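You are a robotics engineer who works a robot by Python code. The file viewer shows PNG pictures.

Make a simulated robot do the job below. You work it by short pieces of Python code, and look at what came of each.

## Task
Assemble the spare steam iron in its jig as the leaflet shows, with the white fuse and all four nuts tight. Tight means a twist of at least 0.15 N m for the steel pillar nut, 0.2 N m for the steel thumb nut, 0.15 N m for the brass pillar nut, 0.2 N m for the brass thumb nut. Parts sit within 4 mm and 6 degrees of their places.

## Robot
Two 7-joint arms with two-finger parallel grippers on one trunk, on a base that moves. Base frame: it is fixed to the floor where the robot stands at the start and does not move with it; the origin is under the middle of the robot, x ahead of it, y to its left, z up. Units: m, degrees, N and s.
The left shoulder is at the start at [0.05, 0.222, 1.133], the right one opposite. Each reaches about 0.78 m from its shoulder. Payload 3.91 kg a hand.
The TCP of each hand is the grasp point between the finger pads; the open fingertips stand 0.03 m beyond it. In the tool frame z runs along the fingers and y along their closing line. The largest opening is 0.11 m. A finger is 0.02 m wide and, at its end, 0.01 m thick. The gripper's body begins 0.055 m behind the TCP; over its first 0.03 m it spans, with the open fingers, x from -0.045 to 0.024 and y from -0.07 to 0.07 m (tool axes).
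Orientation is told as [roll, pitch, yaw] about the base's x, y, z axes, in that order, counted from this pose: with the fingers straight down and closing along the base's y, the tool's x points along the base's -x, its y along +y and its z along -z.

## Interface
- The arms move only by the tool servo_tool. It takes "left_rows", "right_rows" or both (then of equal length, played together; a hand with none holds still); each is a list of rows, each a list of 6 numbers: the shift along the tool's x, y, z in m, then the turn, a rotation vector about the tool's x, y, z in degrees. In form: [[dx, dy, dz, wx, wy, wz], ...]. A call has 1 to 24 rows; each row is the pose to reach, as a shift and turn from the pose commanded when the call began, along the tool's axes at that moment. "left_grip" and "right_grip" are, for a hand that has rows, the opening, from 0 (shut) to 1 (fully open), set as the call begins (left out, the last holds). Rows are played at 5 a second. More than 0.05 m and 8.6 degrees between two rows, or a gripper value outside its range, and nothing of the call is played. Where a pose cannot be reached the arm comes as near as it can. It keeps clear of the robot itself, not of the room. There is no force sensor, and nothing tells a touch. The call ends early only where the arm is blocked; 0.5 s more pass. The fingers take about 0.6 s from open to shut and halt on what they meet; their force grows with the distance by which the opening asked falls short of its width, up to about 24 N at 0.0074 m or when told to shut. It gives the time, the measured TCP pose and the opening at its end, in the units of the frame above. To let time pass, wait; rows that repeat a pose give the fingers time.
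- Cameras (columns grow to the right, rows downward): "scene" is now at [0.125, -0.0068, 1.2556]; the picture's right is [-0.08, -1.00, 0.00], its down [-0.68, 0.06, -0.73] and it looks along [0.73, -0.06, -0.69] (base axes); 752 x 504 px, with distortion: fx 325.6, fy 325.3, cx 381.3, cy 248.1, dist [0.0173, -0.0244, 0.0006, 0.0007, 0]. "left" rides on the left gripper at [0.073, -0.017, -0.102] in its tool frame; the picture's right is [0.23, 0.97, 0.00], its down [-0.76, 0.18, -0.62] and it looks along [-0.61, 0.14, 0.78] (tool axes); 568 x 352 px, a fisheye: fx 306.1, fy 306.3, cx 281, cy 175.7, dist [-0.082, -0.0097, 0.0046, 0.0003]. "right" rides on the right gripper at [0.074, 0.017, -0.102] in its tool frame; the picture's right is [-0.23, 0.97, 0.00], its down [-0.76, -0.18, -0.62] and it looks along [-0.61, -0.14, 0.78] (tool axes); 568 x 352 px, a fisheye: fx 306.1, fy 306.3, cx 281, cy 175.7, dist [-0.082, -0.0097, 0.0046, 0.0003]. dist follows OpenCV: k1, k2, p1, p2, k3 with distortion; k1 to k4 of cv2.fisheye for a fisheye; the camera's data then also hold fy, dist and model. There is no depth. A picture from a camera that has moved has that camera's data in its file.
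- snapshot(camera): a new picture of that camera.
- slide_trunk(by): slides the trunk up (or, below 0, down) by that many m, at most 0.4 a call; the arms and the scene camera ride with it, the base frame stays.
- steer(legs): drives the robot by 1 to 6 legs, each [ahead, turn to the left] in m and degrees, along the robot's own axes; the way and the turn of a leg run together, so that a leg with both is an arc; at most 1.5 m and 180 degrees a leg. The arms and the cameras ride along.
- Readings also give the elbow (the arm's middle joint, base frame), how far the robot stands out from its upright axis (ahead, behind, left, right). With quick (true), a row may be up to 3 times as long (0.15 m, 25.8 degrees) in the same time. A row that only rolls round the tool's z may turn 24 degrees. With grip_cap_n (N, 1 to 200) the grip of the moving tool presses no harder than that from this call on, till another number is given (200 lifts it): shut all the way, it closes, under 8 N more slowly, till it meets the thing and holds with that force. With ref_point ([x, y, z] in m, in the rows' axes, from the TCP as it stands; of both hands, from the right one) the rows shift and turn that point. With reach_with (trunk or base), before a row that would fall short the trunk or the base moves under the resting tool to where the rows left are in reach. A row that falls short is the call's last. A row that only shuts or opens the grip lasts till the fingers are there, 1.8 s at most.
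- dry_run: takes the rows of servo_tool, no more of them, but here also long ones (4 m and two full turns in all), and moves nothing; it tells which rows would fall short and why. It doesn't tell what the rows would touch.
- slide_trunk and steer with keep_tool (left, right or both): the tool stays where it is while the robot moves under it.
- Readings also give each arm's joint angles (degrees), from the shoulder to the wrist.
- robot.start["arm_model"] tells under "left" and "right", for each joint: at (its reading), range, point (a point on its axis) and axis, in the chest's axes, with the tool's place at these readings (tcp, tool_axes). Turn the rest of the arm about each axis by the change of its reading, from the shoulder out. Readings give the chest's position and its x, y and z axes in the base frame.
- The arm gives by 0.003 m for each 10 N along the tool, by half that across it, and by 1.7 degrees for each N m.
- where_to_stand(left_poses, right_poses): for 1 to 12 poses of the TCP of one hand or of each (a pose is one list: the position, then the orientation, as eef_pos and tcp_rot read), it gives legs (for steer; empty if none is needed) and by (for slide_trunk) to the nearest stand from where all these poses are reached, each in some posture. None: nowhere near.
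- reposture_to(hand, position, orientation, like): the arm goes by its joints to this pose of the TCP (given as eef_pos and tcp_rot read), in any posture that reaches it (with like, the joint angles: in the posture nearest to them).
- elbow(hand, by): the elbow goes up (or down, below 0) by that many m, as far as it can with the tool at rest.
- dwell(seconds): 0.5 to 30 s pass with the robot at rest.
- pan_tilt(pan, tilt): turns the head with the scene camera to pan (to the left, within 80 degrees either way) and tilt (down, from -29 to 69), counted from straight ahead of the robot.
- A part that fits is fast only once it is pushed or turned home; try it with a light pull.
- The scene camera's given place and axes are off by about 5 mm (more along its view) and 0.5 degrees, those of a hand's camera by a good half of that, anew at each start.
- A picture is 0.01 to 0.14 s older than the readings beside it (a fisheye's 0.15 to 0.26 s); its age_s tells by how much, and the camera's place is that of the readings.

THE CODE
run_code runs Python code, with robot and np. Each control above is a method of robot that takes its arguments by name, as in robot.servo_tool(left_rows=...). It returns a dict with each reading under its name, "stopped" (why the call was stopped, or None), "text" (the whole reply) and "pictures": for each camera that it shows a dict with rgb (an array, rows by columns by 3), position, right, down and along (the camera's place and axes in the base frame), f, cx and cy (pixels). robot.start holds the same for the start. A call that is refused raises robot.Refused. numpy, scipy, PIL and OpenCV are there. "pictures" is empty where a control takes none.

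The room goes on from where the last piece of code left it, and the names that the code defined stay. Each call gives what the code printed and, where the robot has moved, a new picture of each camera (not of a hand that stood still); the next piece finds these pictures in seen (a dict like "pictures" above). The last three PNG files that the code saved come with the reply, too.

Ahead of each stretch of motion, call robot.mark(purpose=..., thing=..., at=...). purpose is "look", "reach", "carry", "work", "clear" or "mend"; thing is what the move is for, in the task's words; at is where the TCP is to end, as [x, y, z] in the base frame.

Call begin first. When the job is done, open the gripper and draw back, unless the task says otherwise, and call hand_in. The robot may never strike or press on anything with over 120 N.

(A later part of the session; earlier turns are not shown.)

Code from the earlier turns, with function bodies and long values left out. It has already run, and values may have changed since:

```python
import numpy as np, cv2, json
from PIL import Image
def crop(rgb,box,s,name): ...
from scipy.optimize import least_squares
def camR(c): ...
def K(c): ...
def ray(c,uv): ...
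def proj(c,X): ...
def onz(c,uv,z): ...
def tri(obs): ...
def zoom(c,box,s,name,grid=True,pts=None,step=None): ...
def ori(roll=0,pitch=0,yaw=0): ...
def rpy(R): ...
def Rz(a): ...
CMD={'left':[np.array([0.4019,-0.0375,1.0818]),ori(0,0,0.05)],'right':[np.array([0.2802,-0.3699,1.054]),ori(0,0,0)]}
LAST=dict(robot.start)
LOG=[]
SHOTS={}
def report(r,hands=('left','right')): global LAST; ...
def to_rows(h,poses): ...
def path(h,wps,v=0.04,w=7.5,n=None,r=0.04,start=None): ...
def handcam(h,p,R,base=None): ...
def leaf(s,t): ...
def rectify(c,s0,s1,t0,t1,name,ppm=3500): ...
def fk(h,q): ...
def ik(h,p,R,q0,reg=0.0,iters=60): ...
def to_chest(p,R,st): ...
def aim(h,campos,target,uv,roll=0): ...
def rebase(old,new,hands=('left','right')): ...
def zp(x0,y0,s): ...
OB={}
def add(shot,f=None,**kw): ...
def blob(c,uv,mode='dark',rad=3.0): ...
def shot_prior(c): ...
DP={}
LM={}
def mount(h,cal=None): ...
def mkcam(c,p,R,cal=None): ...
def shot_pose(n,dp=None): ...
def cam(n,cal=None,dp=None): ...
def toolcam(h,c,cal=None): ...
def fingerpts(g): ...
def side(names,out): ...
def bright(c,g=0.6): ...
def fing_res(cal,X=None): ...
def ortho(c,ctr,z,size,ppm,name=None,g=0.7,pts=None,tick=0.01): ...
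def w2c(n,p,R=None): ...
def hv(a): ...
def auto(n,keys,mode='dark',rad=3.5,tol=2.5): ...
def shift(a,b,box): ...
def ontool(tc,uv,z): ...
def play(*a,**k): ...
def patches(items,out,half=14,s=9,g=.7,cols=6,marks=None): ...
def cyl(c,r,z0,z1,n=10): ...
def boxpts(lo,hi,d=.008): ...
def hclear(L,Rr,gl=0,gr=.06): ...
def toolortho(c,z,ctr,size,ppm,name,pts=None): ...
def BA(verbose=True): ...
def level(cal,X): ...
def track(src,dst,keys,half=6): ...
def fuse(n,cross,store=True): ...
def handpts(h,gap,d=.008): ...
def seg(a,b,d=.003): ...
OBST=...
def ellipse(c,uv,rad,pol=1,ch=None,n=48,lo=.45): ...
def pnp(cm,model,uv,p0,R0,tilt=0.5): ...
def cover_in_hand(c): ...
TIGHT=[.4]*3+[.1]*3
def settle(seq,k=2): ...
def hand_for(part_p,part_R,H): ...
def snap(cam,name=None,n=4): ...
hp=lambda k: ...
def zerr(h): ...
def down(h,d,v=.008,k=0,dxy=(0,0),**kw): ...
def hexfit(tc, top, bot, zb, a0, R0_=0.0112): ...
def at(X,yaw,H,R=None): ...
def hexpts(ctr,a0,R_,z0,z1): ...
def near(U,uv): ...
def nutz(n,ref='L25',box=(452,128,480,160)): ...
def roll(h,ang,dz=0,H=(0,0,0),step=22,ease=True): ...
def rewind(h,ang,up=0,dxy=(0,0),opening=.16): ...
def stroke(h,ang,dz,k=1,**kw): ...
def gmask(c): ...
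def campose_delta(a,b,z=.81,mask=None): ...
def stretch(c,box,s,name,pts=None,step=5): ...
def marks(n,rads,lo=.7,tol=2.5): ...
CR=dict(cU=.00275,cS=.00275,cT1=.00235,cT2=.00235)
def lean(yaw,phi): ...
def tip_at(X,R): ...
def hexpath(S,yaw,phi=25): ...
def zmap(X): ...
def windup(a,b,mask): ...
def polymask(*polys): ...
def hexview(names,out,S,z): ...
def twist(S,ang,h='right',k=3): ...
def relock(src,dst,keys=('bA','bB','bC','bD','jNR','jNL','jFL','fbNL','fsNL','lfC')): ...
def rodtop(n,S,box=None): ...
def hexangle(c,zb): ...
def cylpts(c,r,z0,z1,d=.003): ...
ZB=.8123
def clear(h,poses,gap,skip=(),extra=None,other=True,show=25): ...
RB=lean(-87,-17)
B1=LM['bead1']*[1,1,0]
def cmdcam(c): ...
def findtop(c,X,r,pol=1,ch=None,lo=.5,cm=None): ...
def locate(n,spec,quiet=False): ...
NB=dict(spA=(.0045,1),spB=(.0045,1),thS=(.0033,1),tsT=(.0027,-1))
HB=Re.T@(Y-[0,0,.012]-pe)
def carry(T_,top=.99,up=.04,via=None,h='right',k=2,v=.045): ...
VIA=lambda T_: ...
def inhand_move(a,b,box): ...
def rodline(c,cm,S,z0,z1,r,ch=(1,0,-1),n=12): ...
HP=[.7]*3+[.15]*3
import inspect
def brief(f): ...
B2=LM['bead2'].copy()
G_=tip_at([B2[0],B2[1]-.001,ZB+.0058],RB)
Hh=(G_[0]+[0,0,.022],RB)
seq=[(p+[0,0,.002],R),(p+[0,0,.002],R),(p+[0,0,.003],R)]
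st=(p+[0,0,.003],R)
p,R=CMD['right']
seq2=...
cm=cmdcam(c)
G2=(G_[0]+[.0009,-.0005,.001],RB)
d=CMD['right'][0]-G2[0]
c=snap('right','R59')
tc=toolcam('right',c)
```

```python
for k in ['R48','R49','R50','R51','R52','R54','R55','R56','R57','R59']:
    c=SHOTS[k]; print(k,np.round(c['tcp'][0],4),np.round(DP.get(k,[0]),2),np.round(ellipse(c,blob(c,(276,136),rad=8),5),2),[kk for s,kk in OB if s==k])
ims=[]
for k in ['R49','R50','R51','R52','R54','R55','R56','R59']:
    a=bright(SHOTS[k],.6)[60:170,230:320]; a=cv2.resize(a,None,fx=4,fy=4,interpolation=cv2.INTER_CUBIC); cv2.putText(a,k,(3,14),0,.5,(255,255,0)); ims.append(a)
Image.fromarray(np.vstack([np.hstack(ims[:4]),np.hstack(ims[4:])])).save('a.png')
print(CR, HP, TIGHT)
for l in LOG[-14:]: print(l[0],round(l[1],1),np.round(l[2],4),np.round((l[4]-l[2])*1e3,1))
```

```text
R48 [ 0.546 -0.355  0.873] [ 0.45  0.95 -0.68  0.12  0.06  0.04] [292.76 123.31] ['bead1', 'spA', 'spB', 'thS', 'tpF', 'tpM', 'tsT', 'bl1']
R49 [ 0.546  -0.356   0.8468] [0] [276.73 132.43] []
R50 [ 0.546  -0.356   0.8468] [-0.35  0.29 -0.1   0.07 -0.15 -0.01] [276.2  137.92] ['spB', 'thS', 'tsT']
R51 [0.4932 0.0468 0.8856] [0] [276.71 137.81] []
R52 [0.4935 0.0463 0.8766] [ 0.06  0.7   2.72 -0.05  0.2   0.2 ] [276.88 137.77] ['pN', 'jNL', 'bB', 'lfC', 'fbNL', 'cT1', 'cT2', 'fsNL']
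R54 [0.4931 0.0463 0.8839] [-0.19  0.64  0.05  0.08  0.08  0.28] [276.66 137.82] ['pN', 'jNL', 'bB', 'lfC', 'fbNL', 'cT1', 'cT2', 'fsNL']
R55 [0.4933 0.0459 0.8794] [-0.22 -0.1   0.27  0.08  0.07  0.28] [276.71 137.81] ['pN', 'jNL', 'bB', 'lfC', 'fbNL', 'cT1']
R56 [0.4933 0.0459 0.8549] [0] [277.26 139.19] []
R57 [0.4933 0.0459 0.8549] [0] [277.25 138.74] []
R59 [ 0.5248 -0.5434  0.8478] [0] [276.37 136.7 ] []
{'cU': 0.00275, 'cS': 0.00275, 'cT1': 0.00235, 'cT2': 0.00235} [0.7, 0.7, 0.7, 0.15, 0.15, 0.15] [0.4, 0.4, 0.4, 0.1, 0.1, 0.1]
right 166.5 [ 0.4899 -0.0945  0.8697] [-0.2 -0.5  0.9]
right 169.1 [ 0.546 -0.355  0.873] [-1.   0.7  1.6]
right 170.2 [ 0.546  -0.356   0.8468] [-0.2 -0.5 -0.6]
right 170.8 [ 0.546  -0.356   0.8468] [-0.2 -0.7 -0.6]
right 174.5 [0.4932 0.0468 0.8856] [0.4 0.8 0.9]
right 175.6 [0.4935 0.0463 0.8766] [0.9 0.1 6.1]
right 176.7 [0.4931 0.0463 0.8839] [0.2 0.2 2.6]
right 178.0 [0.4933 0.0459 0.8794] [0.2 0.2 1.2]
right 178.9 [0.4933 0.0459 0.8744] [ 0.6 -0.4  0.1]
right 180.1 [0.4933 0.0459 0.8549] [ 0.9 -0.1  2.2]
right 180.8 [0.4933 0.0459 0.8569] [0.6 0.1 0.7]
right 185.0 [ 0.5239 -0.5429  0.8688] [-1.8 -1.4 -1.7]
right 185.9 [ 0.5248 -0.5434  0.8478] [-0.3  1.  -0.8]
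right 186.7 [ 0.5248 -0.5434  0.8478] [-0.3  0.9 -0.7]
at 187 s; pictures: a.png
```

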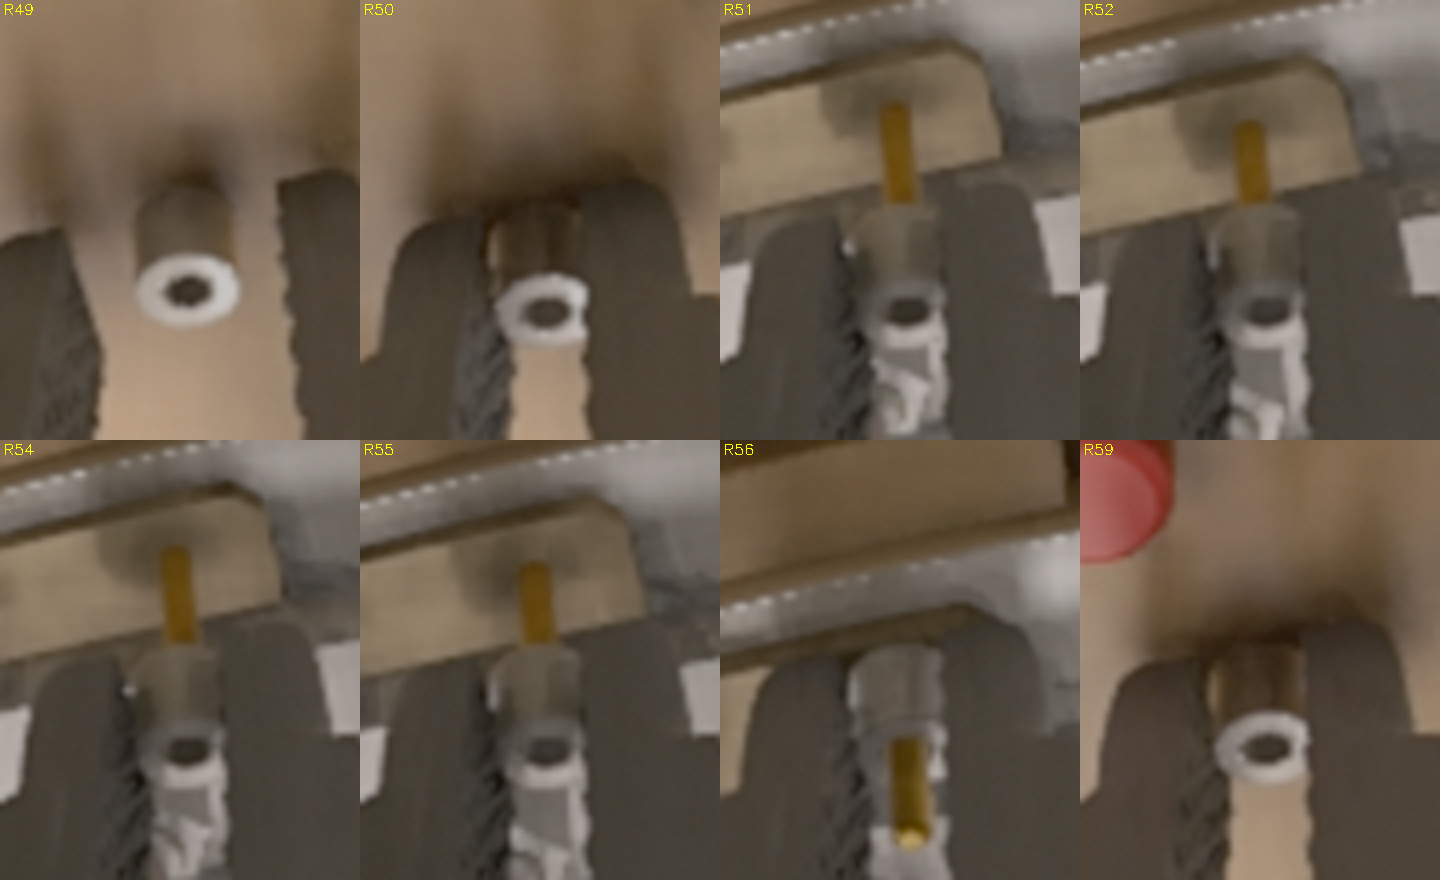

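```python
OBST.pop('bead2')
T_=(np.array([.4633,.0439,.8865]),RB)
p,R=CMD['right']
seq=settle(path('right',[(p+[0,0,.05],R),([.525,-.47,.95],R),([.55,-.12,.99],R),([.50,.058,.99],R),([.4633,.047,.95],R),(T_[0]+[0,0,.02],R),T_],v=.045,r=.035),3)
m=clear('right',seq,.012); r=play(right=seq,dry=True)
if m>=8 and 'every row' in r['text']:
    robot.mark(purpose='carry',thing='second white bead',at=[.4633,.0439,.8555])
    play(right=seq)
    c=snap('right','R60',8); track('R55','R60',['jNL','bB','lfC','fbNL','cT1','cT2','fsNL']); track('R54','R60',['cT2','fsNL']); pe,Re=fuse('R60',[])
    print(pe); stretch(c,(230,70,350,170),8,'a.png',pts=proj(cam('R60'),[LM['pN'],LM['pF'],np.r_[LM['pN'][:2],.8237]]))
    c=snap('left','L60',8); relock('L54','L60'); zoom(c,(470,110,530,180),13,'b.png',pts=proj(cam('L60'),[LM['pN'],pe+Re@HB]))
```

```text
clearance mm,row {'pillarS': (12, 19), 'red': (22, 0), 'valve': (22, 0)}
23 rows; every row is in reach
t=191.4 right: cmd [0.4633 0.0439 0.8865] err mm [-0.5 -0.5  0.9] deg [0.1 0.1 0.1] gap 0.0119 q [91.2, 2.8, -104.6, 63.3, -80.9, 94.4, 4.3]
lost cT1 0.42
lost cT2 0.23
lost fsNL 0.82
R60 dp [ 0.17  0.36 -0.52  0.06  0.12  0.09] res [-0.6 -0.3  0.8  0.3 -0.7 -0.   0.4 -0.7]
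[0.4633 0.0441 0.8863]
at 191 s; pictures: scene, right, a.png, b.png
```

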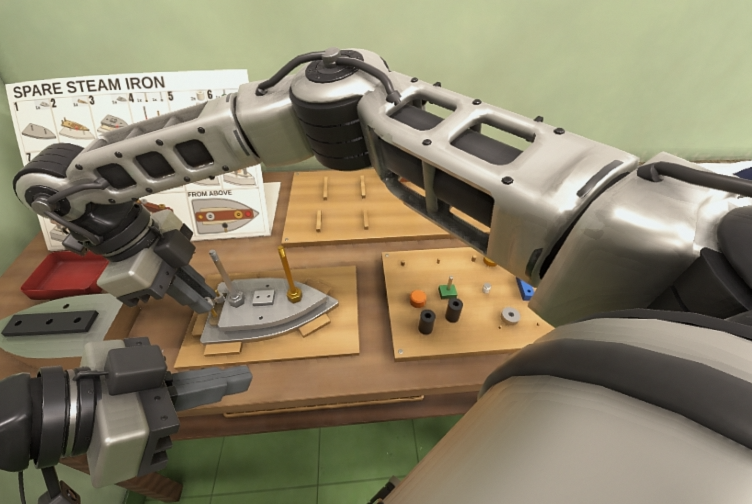

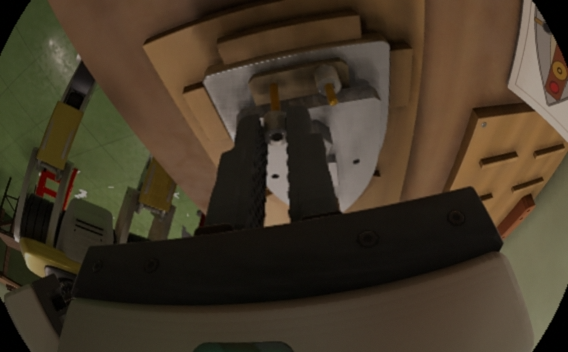

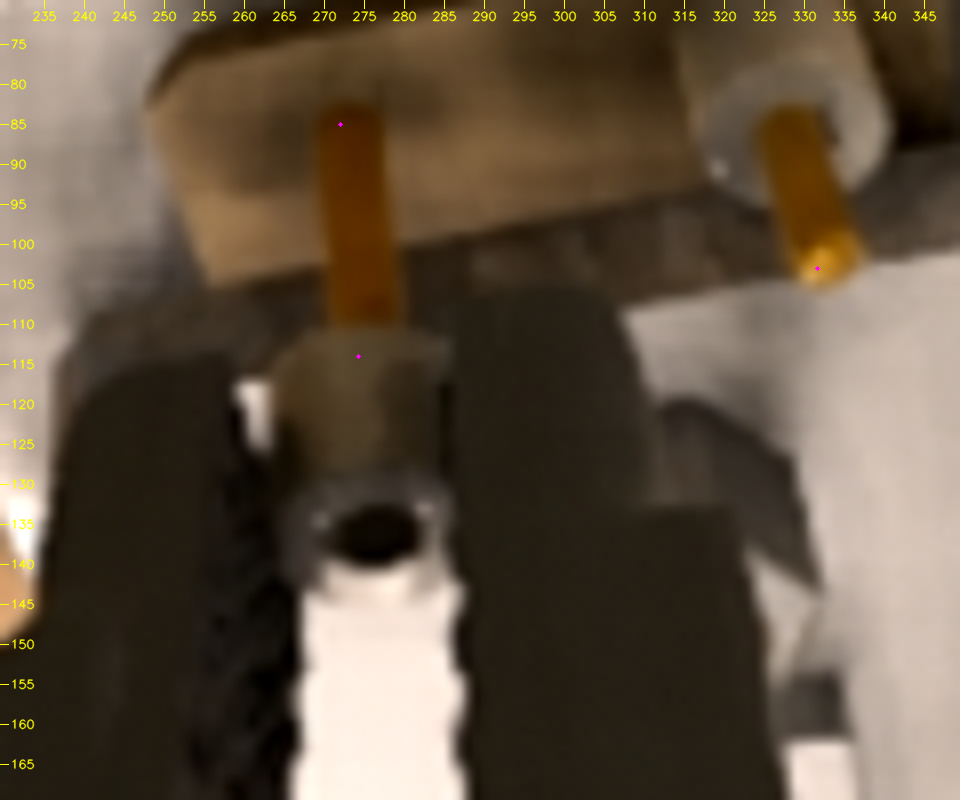

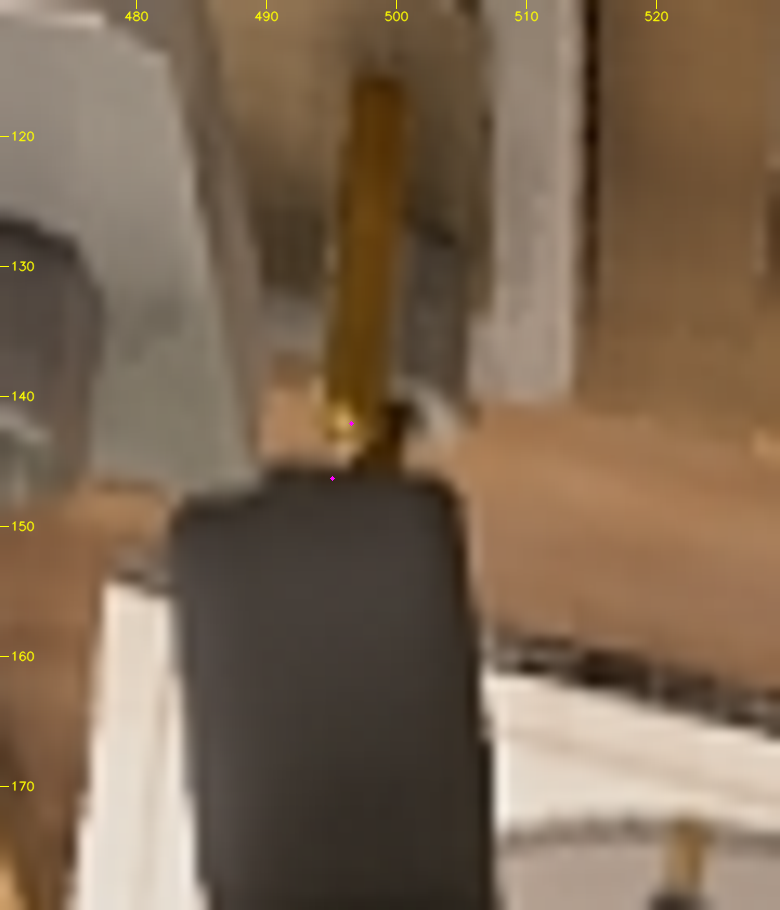

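```python
pe,Re=locate('R60',{'pF':(.00225,-1),'cU':(.00275,1),'cS':(.00275,1)})
print(pe, shot_pose('R55')[0]+LM['pN']-LM['pF'])
for n,k in(('R60','pN'),('R55','pF'),('R54','pF')):
    print(n,rodline(SHOTS[n],cam(n),LM[k],.828,.838,.00225))
c=SHOTS['R60']; q=ellipse(c,blob(c,(276,136),rad=8),5); print(q)
pp,RR=locate('R59',{'red':(.009,-1)}) if False else (None,None)
# bead in hand: same height offsets tried
tc=toolcam('right',c)
def inhand(q,zt):
    d=ray(tc,q); o=tc['position']; up=RB.T@np.array([0,0,1.]); t=(zt-o@up)/(d@up); return RB@(o+d*t)
print('bead1 top',inhand([276.7,137.8],.8243-.8465),'bead2',inhand(q,.8243-.8471), RB@HB)
```

```text
[('pF', [-4570.8, -3065.1]), ('cU', [0.6, -0.5]), ('cS', [0.8, -0.6])]
R60 dp [-0.05  0.37 -0.47  0.01  0.1   0.06] res [-0.2 -0.5  1.3  0.1 -0.5 -0.5  0.7 -1.2 -0.6  0.6 -0.9  0.8]
[0.463  0.0441 0.8864] [0.4632 0.0441 0.88  ]
R60 (np.float64(0.75), np.float64(4.61), array([ 0.9969, -0.0781]))
R55 (np.float64(0.21), np.float64(4.62), array([ 0.9971, -0.076 ]))
R54 (np.float64(0.19), np.float64(4.6), array([ 0.997 , -0.0779]))
[276.5498 136.6437]
bead1 top [ 0.0003 -0.0095 -0.0222] bead2 [ 0.0003 -0.0093 -0.0228] [ 0.0001 -0.0095 -0.0341]
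at 191 s; pictures: none, as the robot has not moved
```

```python
down('right',.0075,v=.004,k=1,dxy=(.0004,-.0002))
print('zerr',zerr('right'))
if zerr('right')<2.2:
    down('right',CMD['right'][0][2]-.8557,v=.008,k=2); print('zerr',zerr('right'))
c=snap('right','R61'); stretch(c,(230,70,350,170),8,'a.png')
```

```text
t=192.3 right: cmd [0.4637 0.0437 0.879 ] err mm [-0.5 -0.2  0.6] deg [0.1 0.2 0. ] gap 0.0119 q [90.5, 2.7, -105.0, 62.8, -81.3, 93.8, 4.0]
zerr 0.6000000000000449
t=193.6 right: cmd [0.4637 0.0437 0.8557] err mm [ 0.7 -0.2  2.7] deg [-0.   0.1 -0. ] gap 0.0119 q [88.1, 2.0, -106.0, 61.3, -82.6, 91.9, 3.5]
zerr 2.7000000000000357
at 194 s; pictures: scene, right, a.png
```

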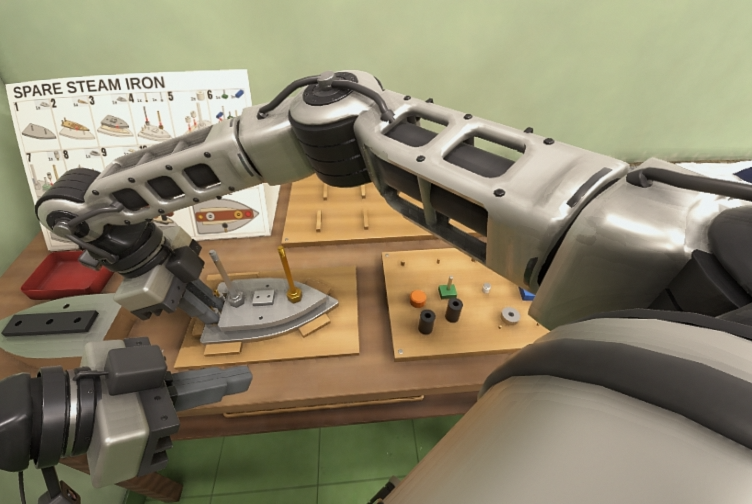

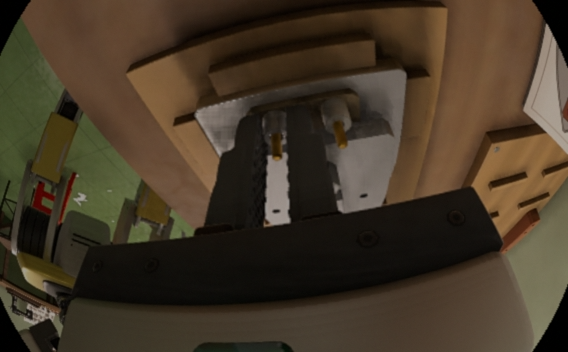

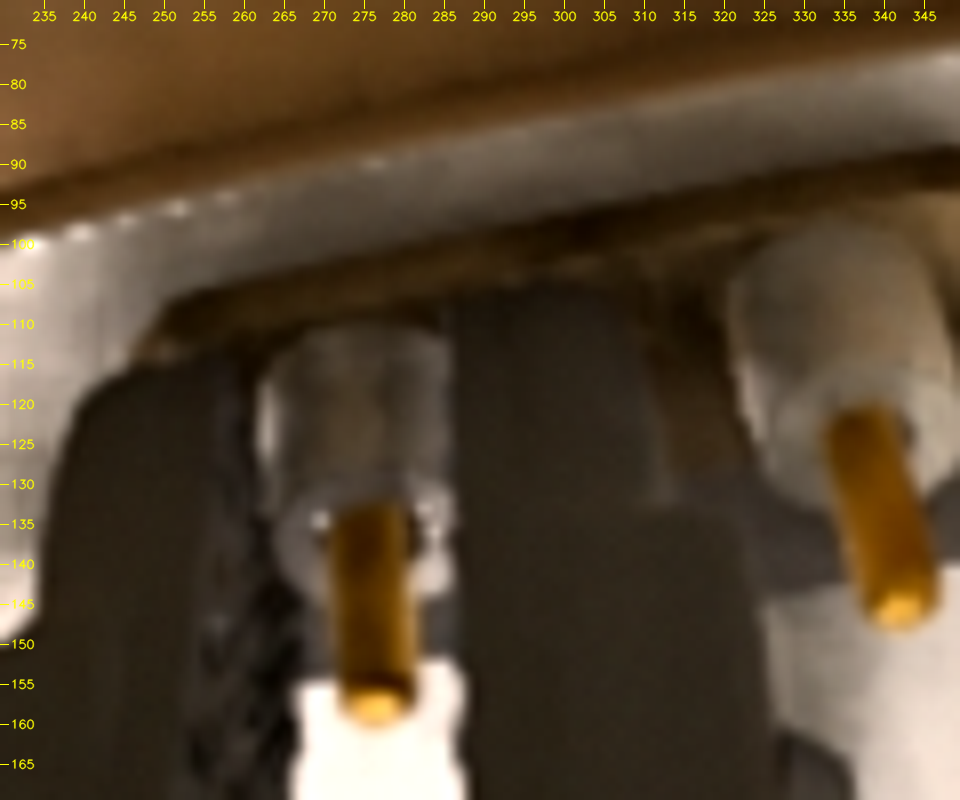

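```python
RT=lean(-87,-4.7)
p,R=CMD['right']
tsT=LM['tsT'].copy()
GT=tip_at([tsT[0],tsT[1]-.0008,.8355],RT)
st=(p+[0,0,.002],R)
seq=settle(path('right',[(p+[0,.002,.07],R),([.475,.054,.985],R),([.52,-.05,1.0],lean(-87,-12)),([.51,-.26,.97],RT),(GT[0]+[0,0,.05],RT),GT],v=.042,r=.035,start=st),2)
m=clear('right',seq,.019,skip=('tstat',)); r=play(right=seq,dry=True)
if m>=7 and 'every row' in r['text']:
    robot.mark(purpose='clear',thing='second white bead',at=st[0].tolist())
    play(right=[(p+[0,0,.0015],R),st],rg=.17)
    robot.mark(purpose='reach',thing='green thermostat',at=GT[0].tolist())
    play(right=seq)
    c=snap('right','R62',6); cm=cmdcam(c)
    zoom(c,(220,40,340,200),6,'a.png',pts=proj(cm,[LM[k] for k in('tsT','ts1','ts2','ts3','ts4')]))
    c=snap('left','L62'); zoom(c,(440,70,560,190),7,'b.png')
```

```text
clearance mm,row {'pillarS': (10, 0), 'pillarB': (21, 7), 'spB': (13, 15)}
18 rows; every row is in reach
t=194.3 right: cmd [0.4637 0.0437 0.8577] err mm [ 1.1 -0.1  0.9] deg [-0.   0.1 -0. ] gap 0.0187 q [88.2, 2.1, -106.0, 61.4, -82.6, 92.0, 3.6]
t=198.1 right: cmd [ 0.5033 -0.3255  0.8654] err mm [ 0.1  0.4 -0.3] deg [ 0.1  0.1 -0.1] gap 0.0187 q [90.4, 87.9, -107.9, 131.9, -102.6, 81.6, -9.5]
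at 198 s; pictures: scene, right, a.png, b.png
```

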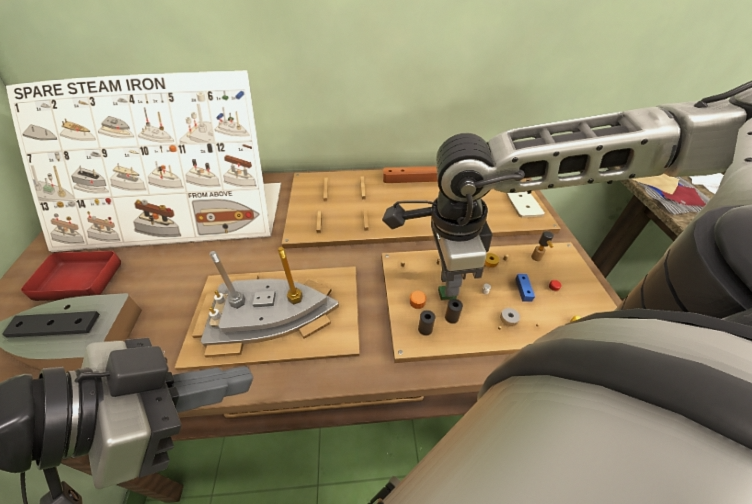

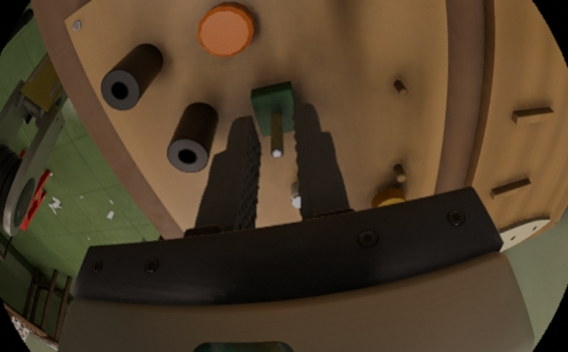

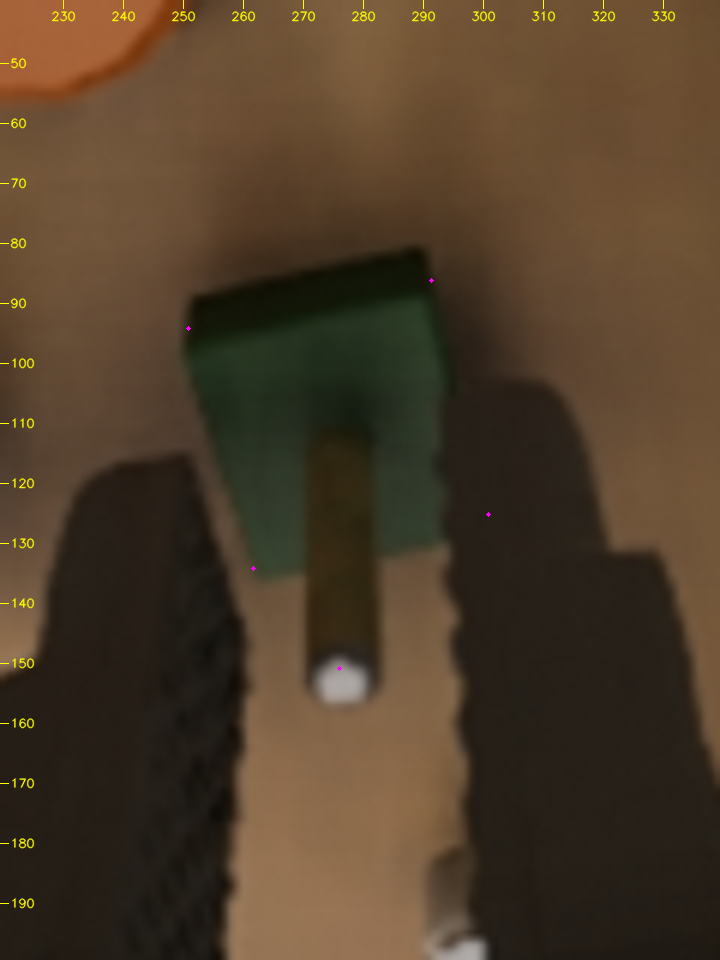

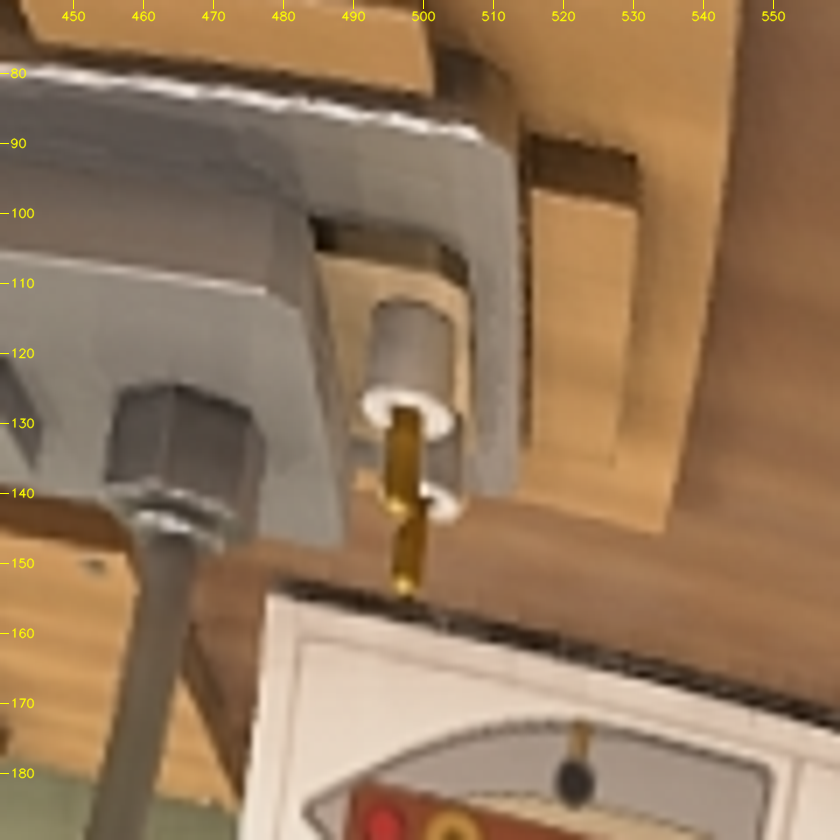

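```python
c=SHOTS['R62']; Y,q=findtop(c,tsT,.0027,pol=-1)
p,R=CMD['right']; dx=Y[0]-GT[0][0]-(RT[:,2]*.01)[0]
print(dx)
play(right=[(p+[np.clip(dx,-.001,.001),0,0],R)]*2,rg=0)
c=snap('right','R63',8); stretch(c,(235,70,315,170),10,'a.png')
pe,Re=locate('R63',{'spA':(.0045,1),'spB':(.0045,1),'dial':(.0115,-1)})
stretch(SHOTS['R62'],(235,70,315,170),10,'b.png')
```

```text
seen [276.6 153.1] off mm [ 0.02 -1.26  0.  ]
0.00010877563140120918
t=198.9 right: cmd [ 0.5034 -0.3255  0.8654] err mm [ 0.1  0.3 -0.6] deg [ 0.1  0.1 -0.1] gap 0.0046 q [90.3, 87.9, -107.9, 131.9, -102.6, 81.5, -9.5]
[('spA', [0.8, 1.5]), ('spB', [0.7, 1.3]), ('dial', [-0.3, 3.3])]
R63 dp [ 0.43  1.28  0.48  0.06  0.02 -0.01] res [-0.   1.  -0.6  0.3  0.6 -1.8]
at 199 s; pictures: scene, right, a.png, b.png
```

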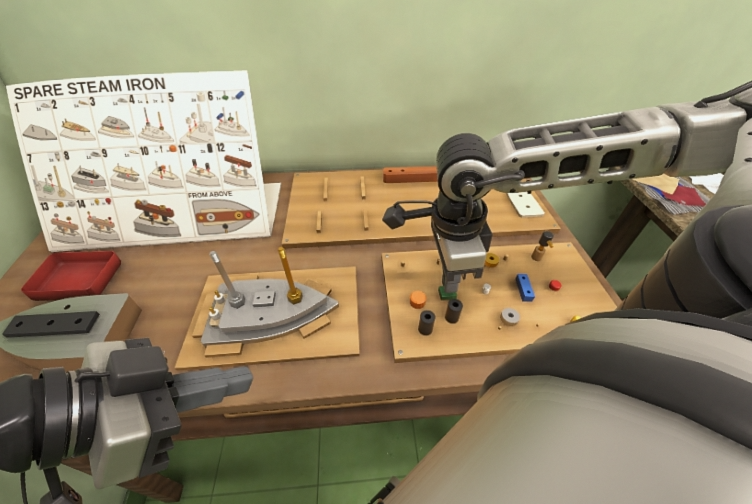

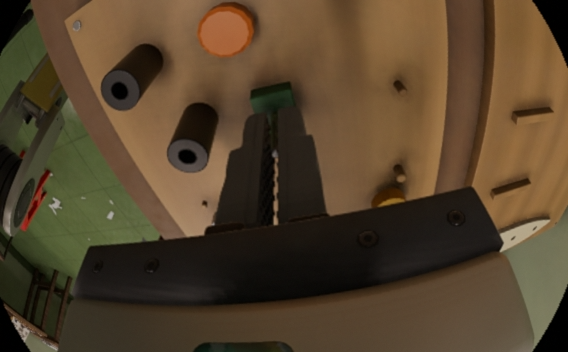

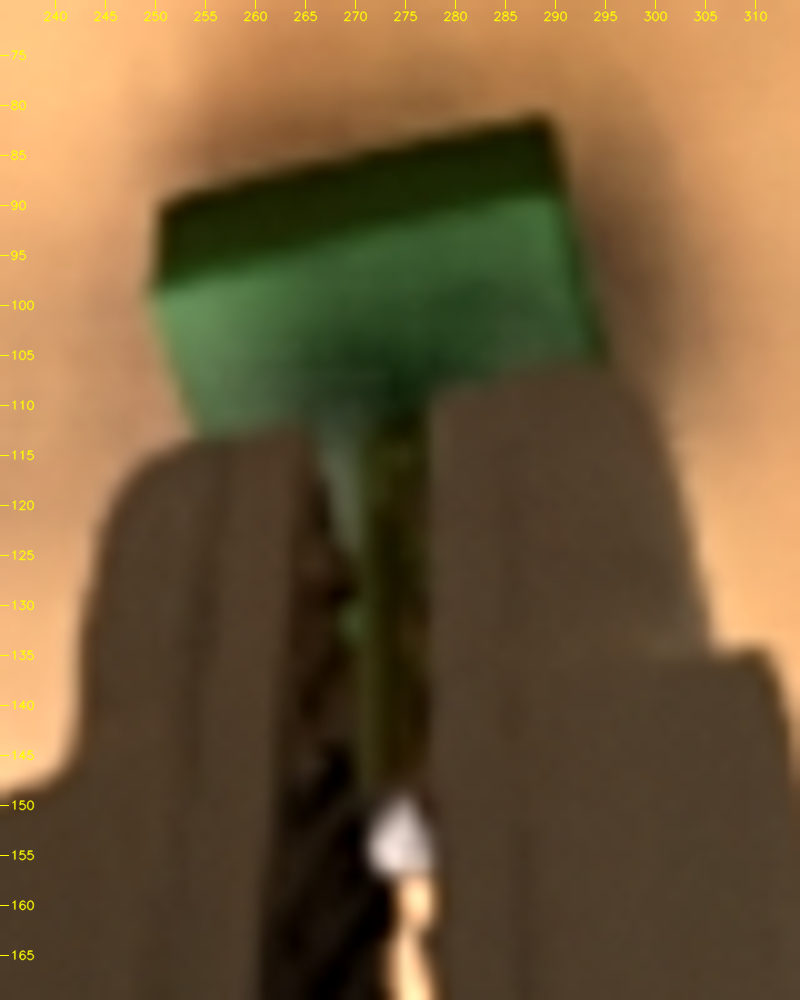

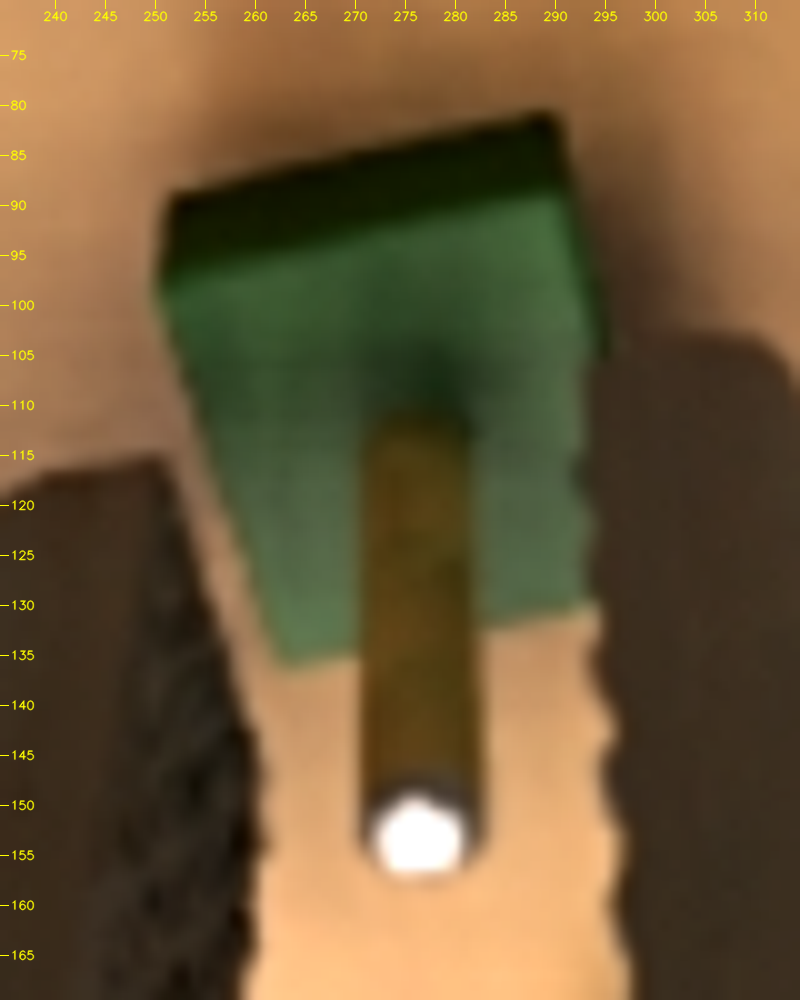

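```python
DP['R62']=DP['R63'].copy()
cm=cam('R62')
def tsm(x):
    cx,cy,yaw,w,l,h,hs=x; a=hv(yaw)[:3] if len(hv(yaw))==3 else np.r_[hv(yaw),0]; b=np.array([a[1],-a[0],0]); c0=np.array([cx,cy,ZB])
    return np.array([c0+a*l/2-b*w/2,c0+a*l/2+b*w/2,c0+a*l/2-b*w/2+[0,0,h],c0+a*l/2+b*w/2+[0,0,h],c0-a*l/2-b*w/2+[0,0,h],c0+[0,0,hs]])
U=np.array([(251.3,88.7),(289.8,80.3),(249.7,98.5),(290.7,88.2),(262.3,136.3),(276.6,153.3)])
s=least_squares(lambda x:(proj(cm,tsm(x))-U).ravel(),[.5035,-.327,93,.02,.026,.01,.043],x_scale=[1e-3,1e-3,1,1e-3,1e-3,1e-3,1e-3]); print(np.round(s.x,4),np.round(s.fun,1)); TS=s.x
U2=np.array([(250.5,89.4),(289.3,80.6),(249.2,99),(290.2,88.7)]); cm=cam('R63')
s=least_squares(lambda x:(proj(cm,tsm(np.r_[x,TS[3:]])[:4])-U2).ravel(),TS[:3],x_scale=[1e-3,1e-3,1]); print(np.round(s.x,4),np.round(s.fun,1))
pe,Re=shot_pose('R63'); HT=Re.T@(np.r_[s.x[:2],ZB]-pe); print('HT',HT*1e3, 'yaw',s.x[2])
SC=(LM['cT1']+LM['cT2'])/2; print(SC, np.degrees(np.arctan2(*(LM['cT1']-LM['cT2'])[1::-1])))
```

```text
[ 0.504  -0.3265 93.3196  0.0216  0.0252  0.0107  0.0443] [-0.4  0.2 -0.  -0.2 -0.1 -0.5  0.1  0.6  0.3 -0.1  0.  -0. ]
[ 0.504  -0.3267 94.1655] [ 0.1  0.2 -0.1 -0.3  0.  -0.2 -0.   0.3]
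HT [ 1.7052  0.0628 53.3752] yaw 94.16549123670264
[ 0.4837 -0.036   0.8436] 92.9679895420448
at 199 s; pictures: none, as the robot has not moved
```

```python
OBST.pop('tstat',None)
RT2=lean(-87.7,-4.7)
T_=at(SC+[0,0,.015],0,HT,RT2)
p,R=CMD['right']
ex=boxpts(HT+[-.013,-.011,-.011],HT+[.013,.011,.009],.004)
seq=[(p+[0,0,z],R) for z in(.003,.012)]
seq+=settle(path('right',[(p+[0,0,.06],R),([.535,-.2,.965],RT2),([.54,-.06,.965],RT2),(np.r_[T_[0][:2]+[.004,0],.955],RT2),(T_[0]+[0,0,.015],RT2),T_],v=.04,r=.03,start=seq[-1]),3)
m=clear('right',seq,.005,extra=ex); r=play(right=seq,dry=True); print(T_[0])
if m>=8 and 'every row' in r['text']:
    robot.mark(purpose='carry',thing='green thermostat',at=(T_[0]-[0,0,.015]).tolist())
    play(right=seq)
    c=snap('right','R64',8); pe,Re=locate('R64',{k:(r_,1) for k,r_ in CR.items()}); 
    stretch(c,(200,50,360,170),6,'a.png',pts=proj(cam('R64'),[LM[k] for k in CR]))
    c=snap('left','L64',8); relock('L54','L64'); stretch(c,(400,105,460,165),15,'b.png',pts=proj(cam('L64'),[LM['cT1'],LM['cT2'],pe+Re@HT]))
```

```text
clearance mm,row {'pillarS': (18, 14), 'pillarB': (22, 12), 'spB': (19, 0)}
18 rows; every row is in reach
[ 0.4835 -0.0333  0.9119]
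t=202.6 right: cmd [ 0.4835 -0.0333  0.9119] err mm [1.  1.  0.8] deg [-0.   0.2 -0. ] gap 0.0046 q [95.3, 27.6, -101.8, 94.5, -84.9, 84.9, 11.5]
[('cU', [0.2, -0.3]), ('cS', [0.4, -0.6]), ('cT1', [-0.1, 5.3]), ('cT2', [-3.1, 3.8])]
R64 dp [ 0.66  0.35 -0.42  0.01  0.06  0.07] res [-1.9  2.5 -2.4  3.1  4.5 -5.7]
at 203 s; pictures: scene, right, a.png, b.png
```

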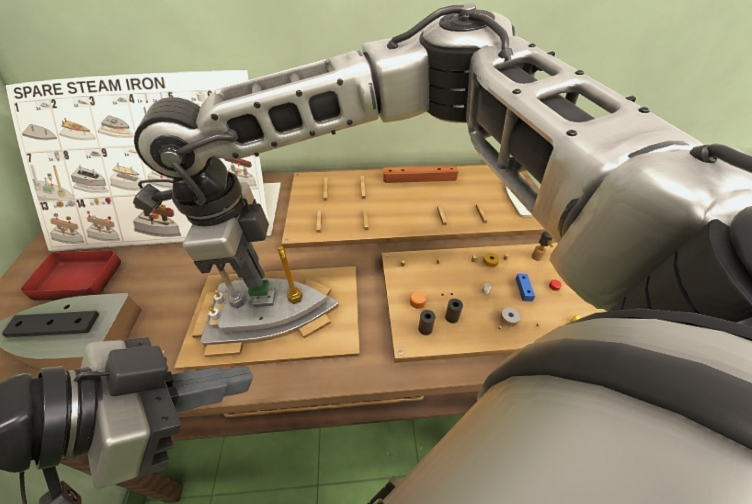

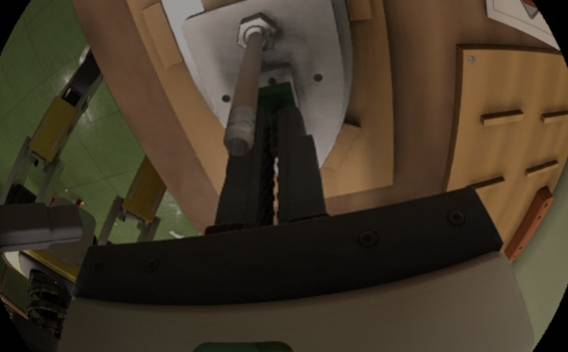

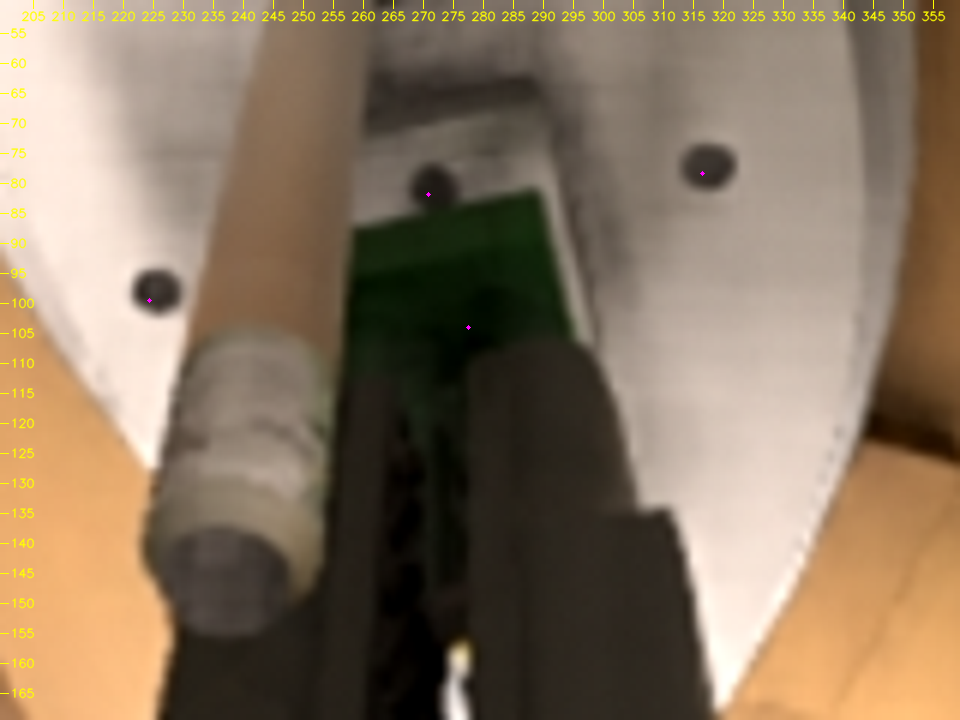

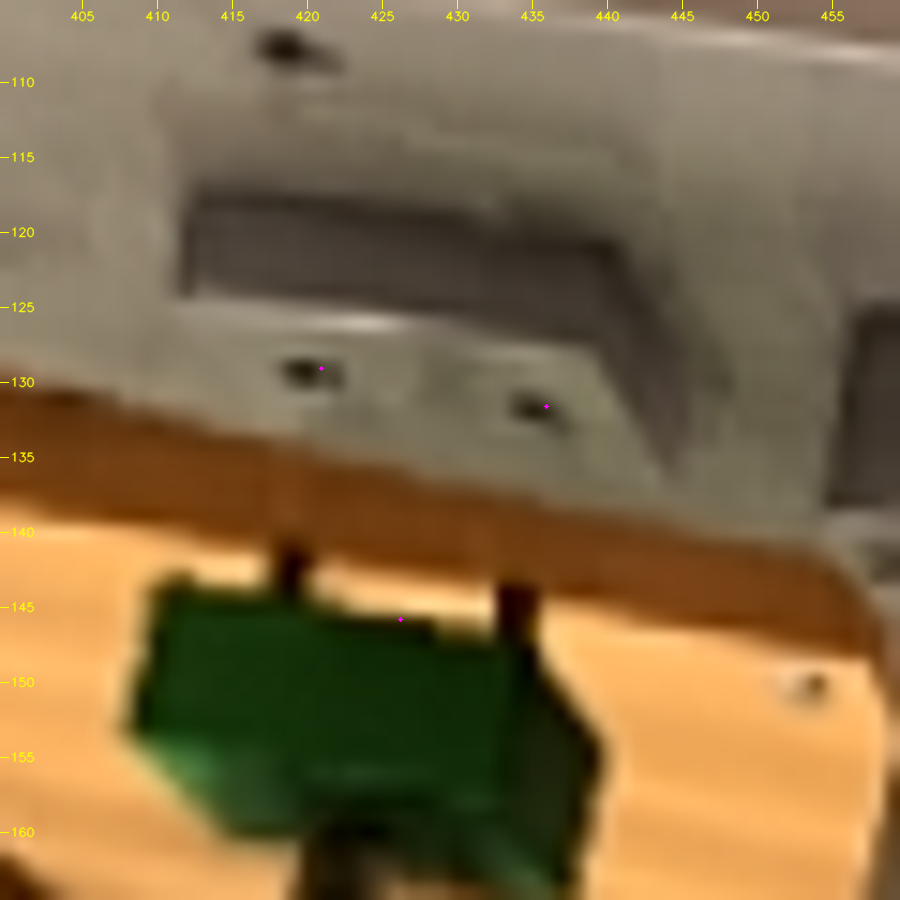

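```python
OB.pop(('R64','cT2')); c=SHOTS['R64']
OB[('R64','cT1')]=ellipse(c,(271.6,80.8),3.6,lo=.6); print(OB[('R64','cT1')])
DP.pop('R64'); pe,Re=fuse('R64',[])
X=pe+Re@HT; print('bottom centre - seat',(X-SC)*1e3, rpy(Re))
a=Rz(-.7)@np.r_[hv(93.7)[:2],0]
pts=[X+s_*.008*a-[0,0,d] for s_ in(1,-1) for d in(0,.005,.01)]+[LM['cT1'],LM['cT2']]
cl=SHOTS['L64']; f=cl['f32']; 
im=np.clip((f-np.array([60,25,5]))*np.array([3,4,6]),0,255).astype(np.uint8)
zoom(im,(408,122,446,156),24,'b.png',pts=proj(cam('L64'),pts),step=2)
dd=np.abs(SHOTS['L64']['f32']/SHOTS['L64']['f32'][100:125,380:400].mean()-SHOTS['L62']['f32']/SHOTS['L62']['f32'][100:125,380:400].mean())
zoom(np.clip(dd*900,0,255).astype(np.uint8),(408,122,446,156),24,'a.png',pts=proj(cam('L64'),pts),step=2)
```

```text
[271.8654  80.796 ]
R64 dp [-0.12 -0.1   0.19 -0.01  0.03  0.01] res [-0.1 -0.1 -0.4  0.6  0.3 -0.3]
bottom centre - seat [ 0.1529  0.2845 15.4861] [ -0.146   -4.7097 -87.6853]
at 203 s; pictures: b.png, a.png
```

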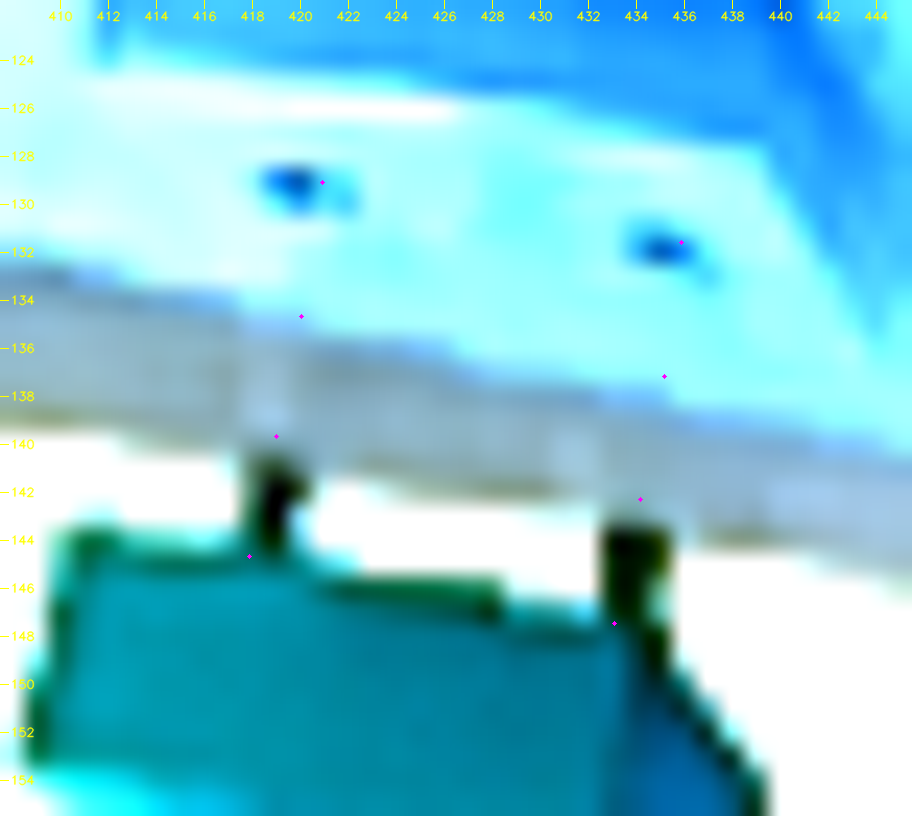

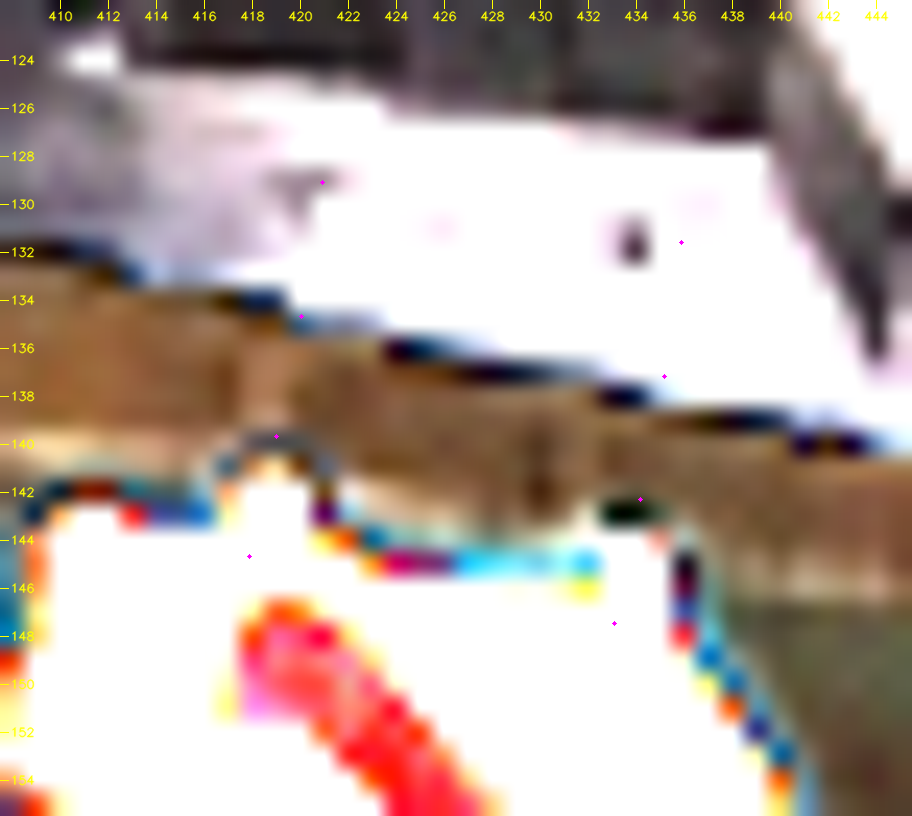

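```python
down('right',.0075,v=.005,k=2,dxy=(-.0002,-.0007))
c=snap('right','R65',8); DP['R65']=DP['R64'].copy(); pe,Re=locate('R65',{k:(CR[k],1) for k in('cU','cS')})
X=pe+Re@HT; print('bottom centre - seat',(X-SC)*1e3)
pts=[X+s_*.008*a-[0,0,d] for s_ in(1,-1) for d in(0,.005)]+[LM['cT1'],LM['cT2']]
c=snap('left','L65',12); relock('L54','L65'); stretch(c,(408,118,446,152),24,'b.png',pts=proj(cam('L65'),pts),step=2)
stretch(SHOTS['R65'],(240,60,320,120),11,'a.png',pts=proj(cam('R65'),pts))
```

```text
t=203.7 right: cmd [ 0.4833 -0.034   0.9044] err mm [0.5 0.9 0.3] deg [-0.1  0.2 -0. ] gap 0.0046 q [94.5, 27.6, -102.3, 94.6, -85.6, 84.2, 11.6]
[('cU', [0.1, 0.3]), ('cS', [0.4, -0.0])]
R65 dp [-0.23  0.02  0.18  0.    0.02  0.01] res [ 0.2 -0.2 -0.3  0.3]
bottom centre - seat [-0.3529 -0.386   7.7867]
at 204 s; pictures: scene, right, b.png, a.png
```

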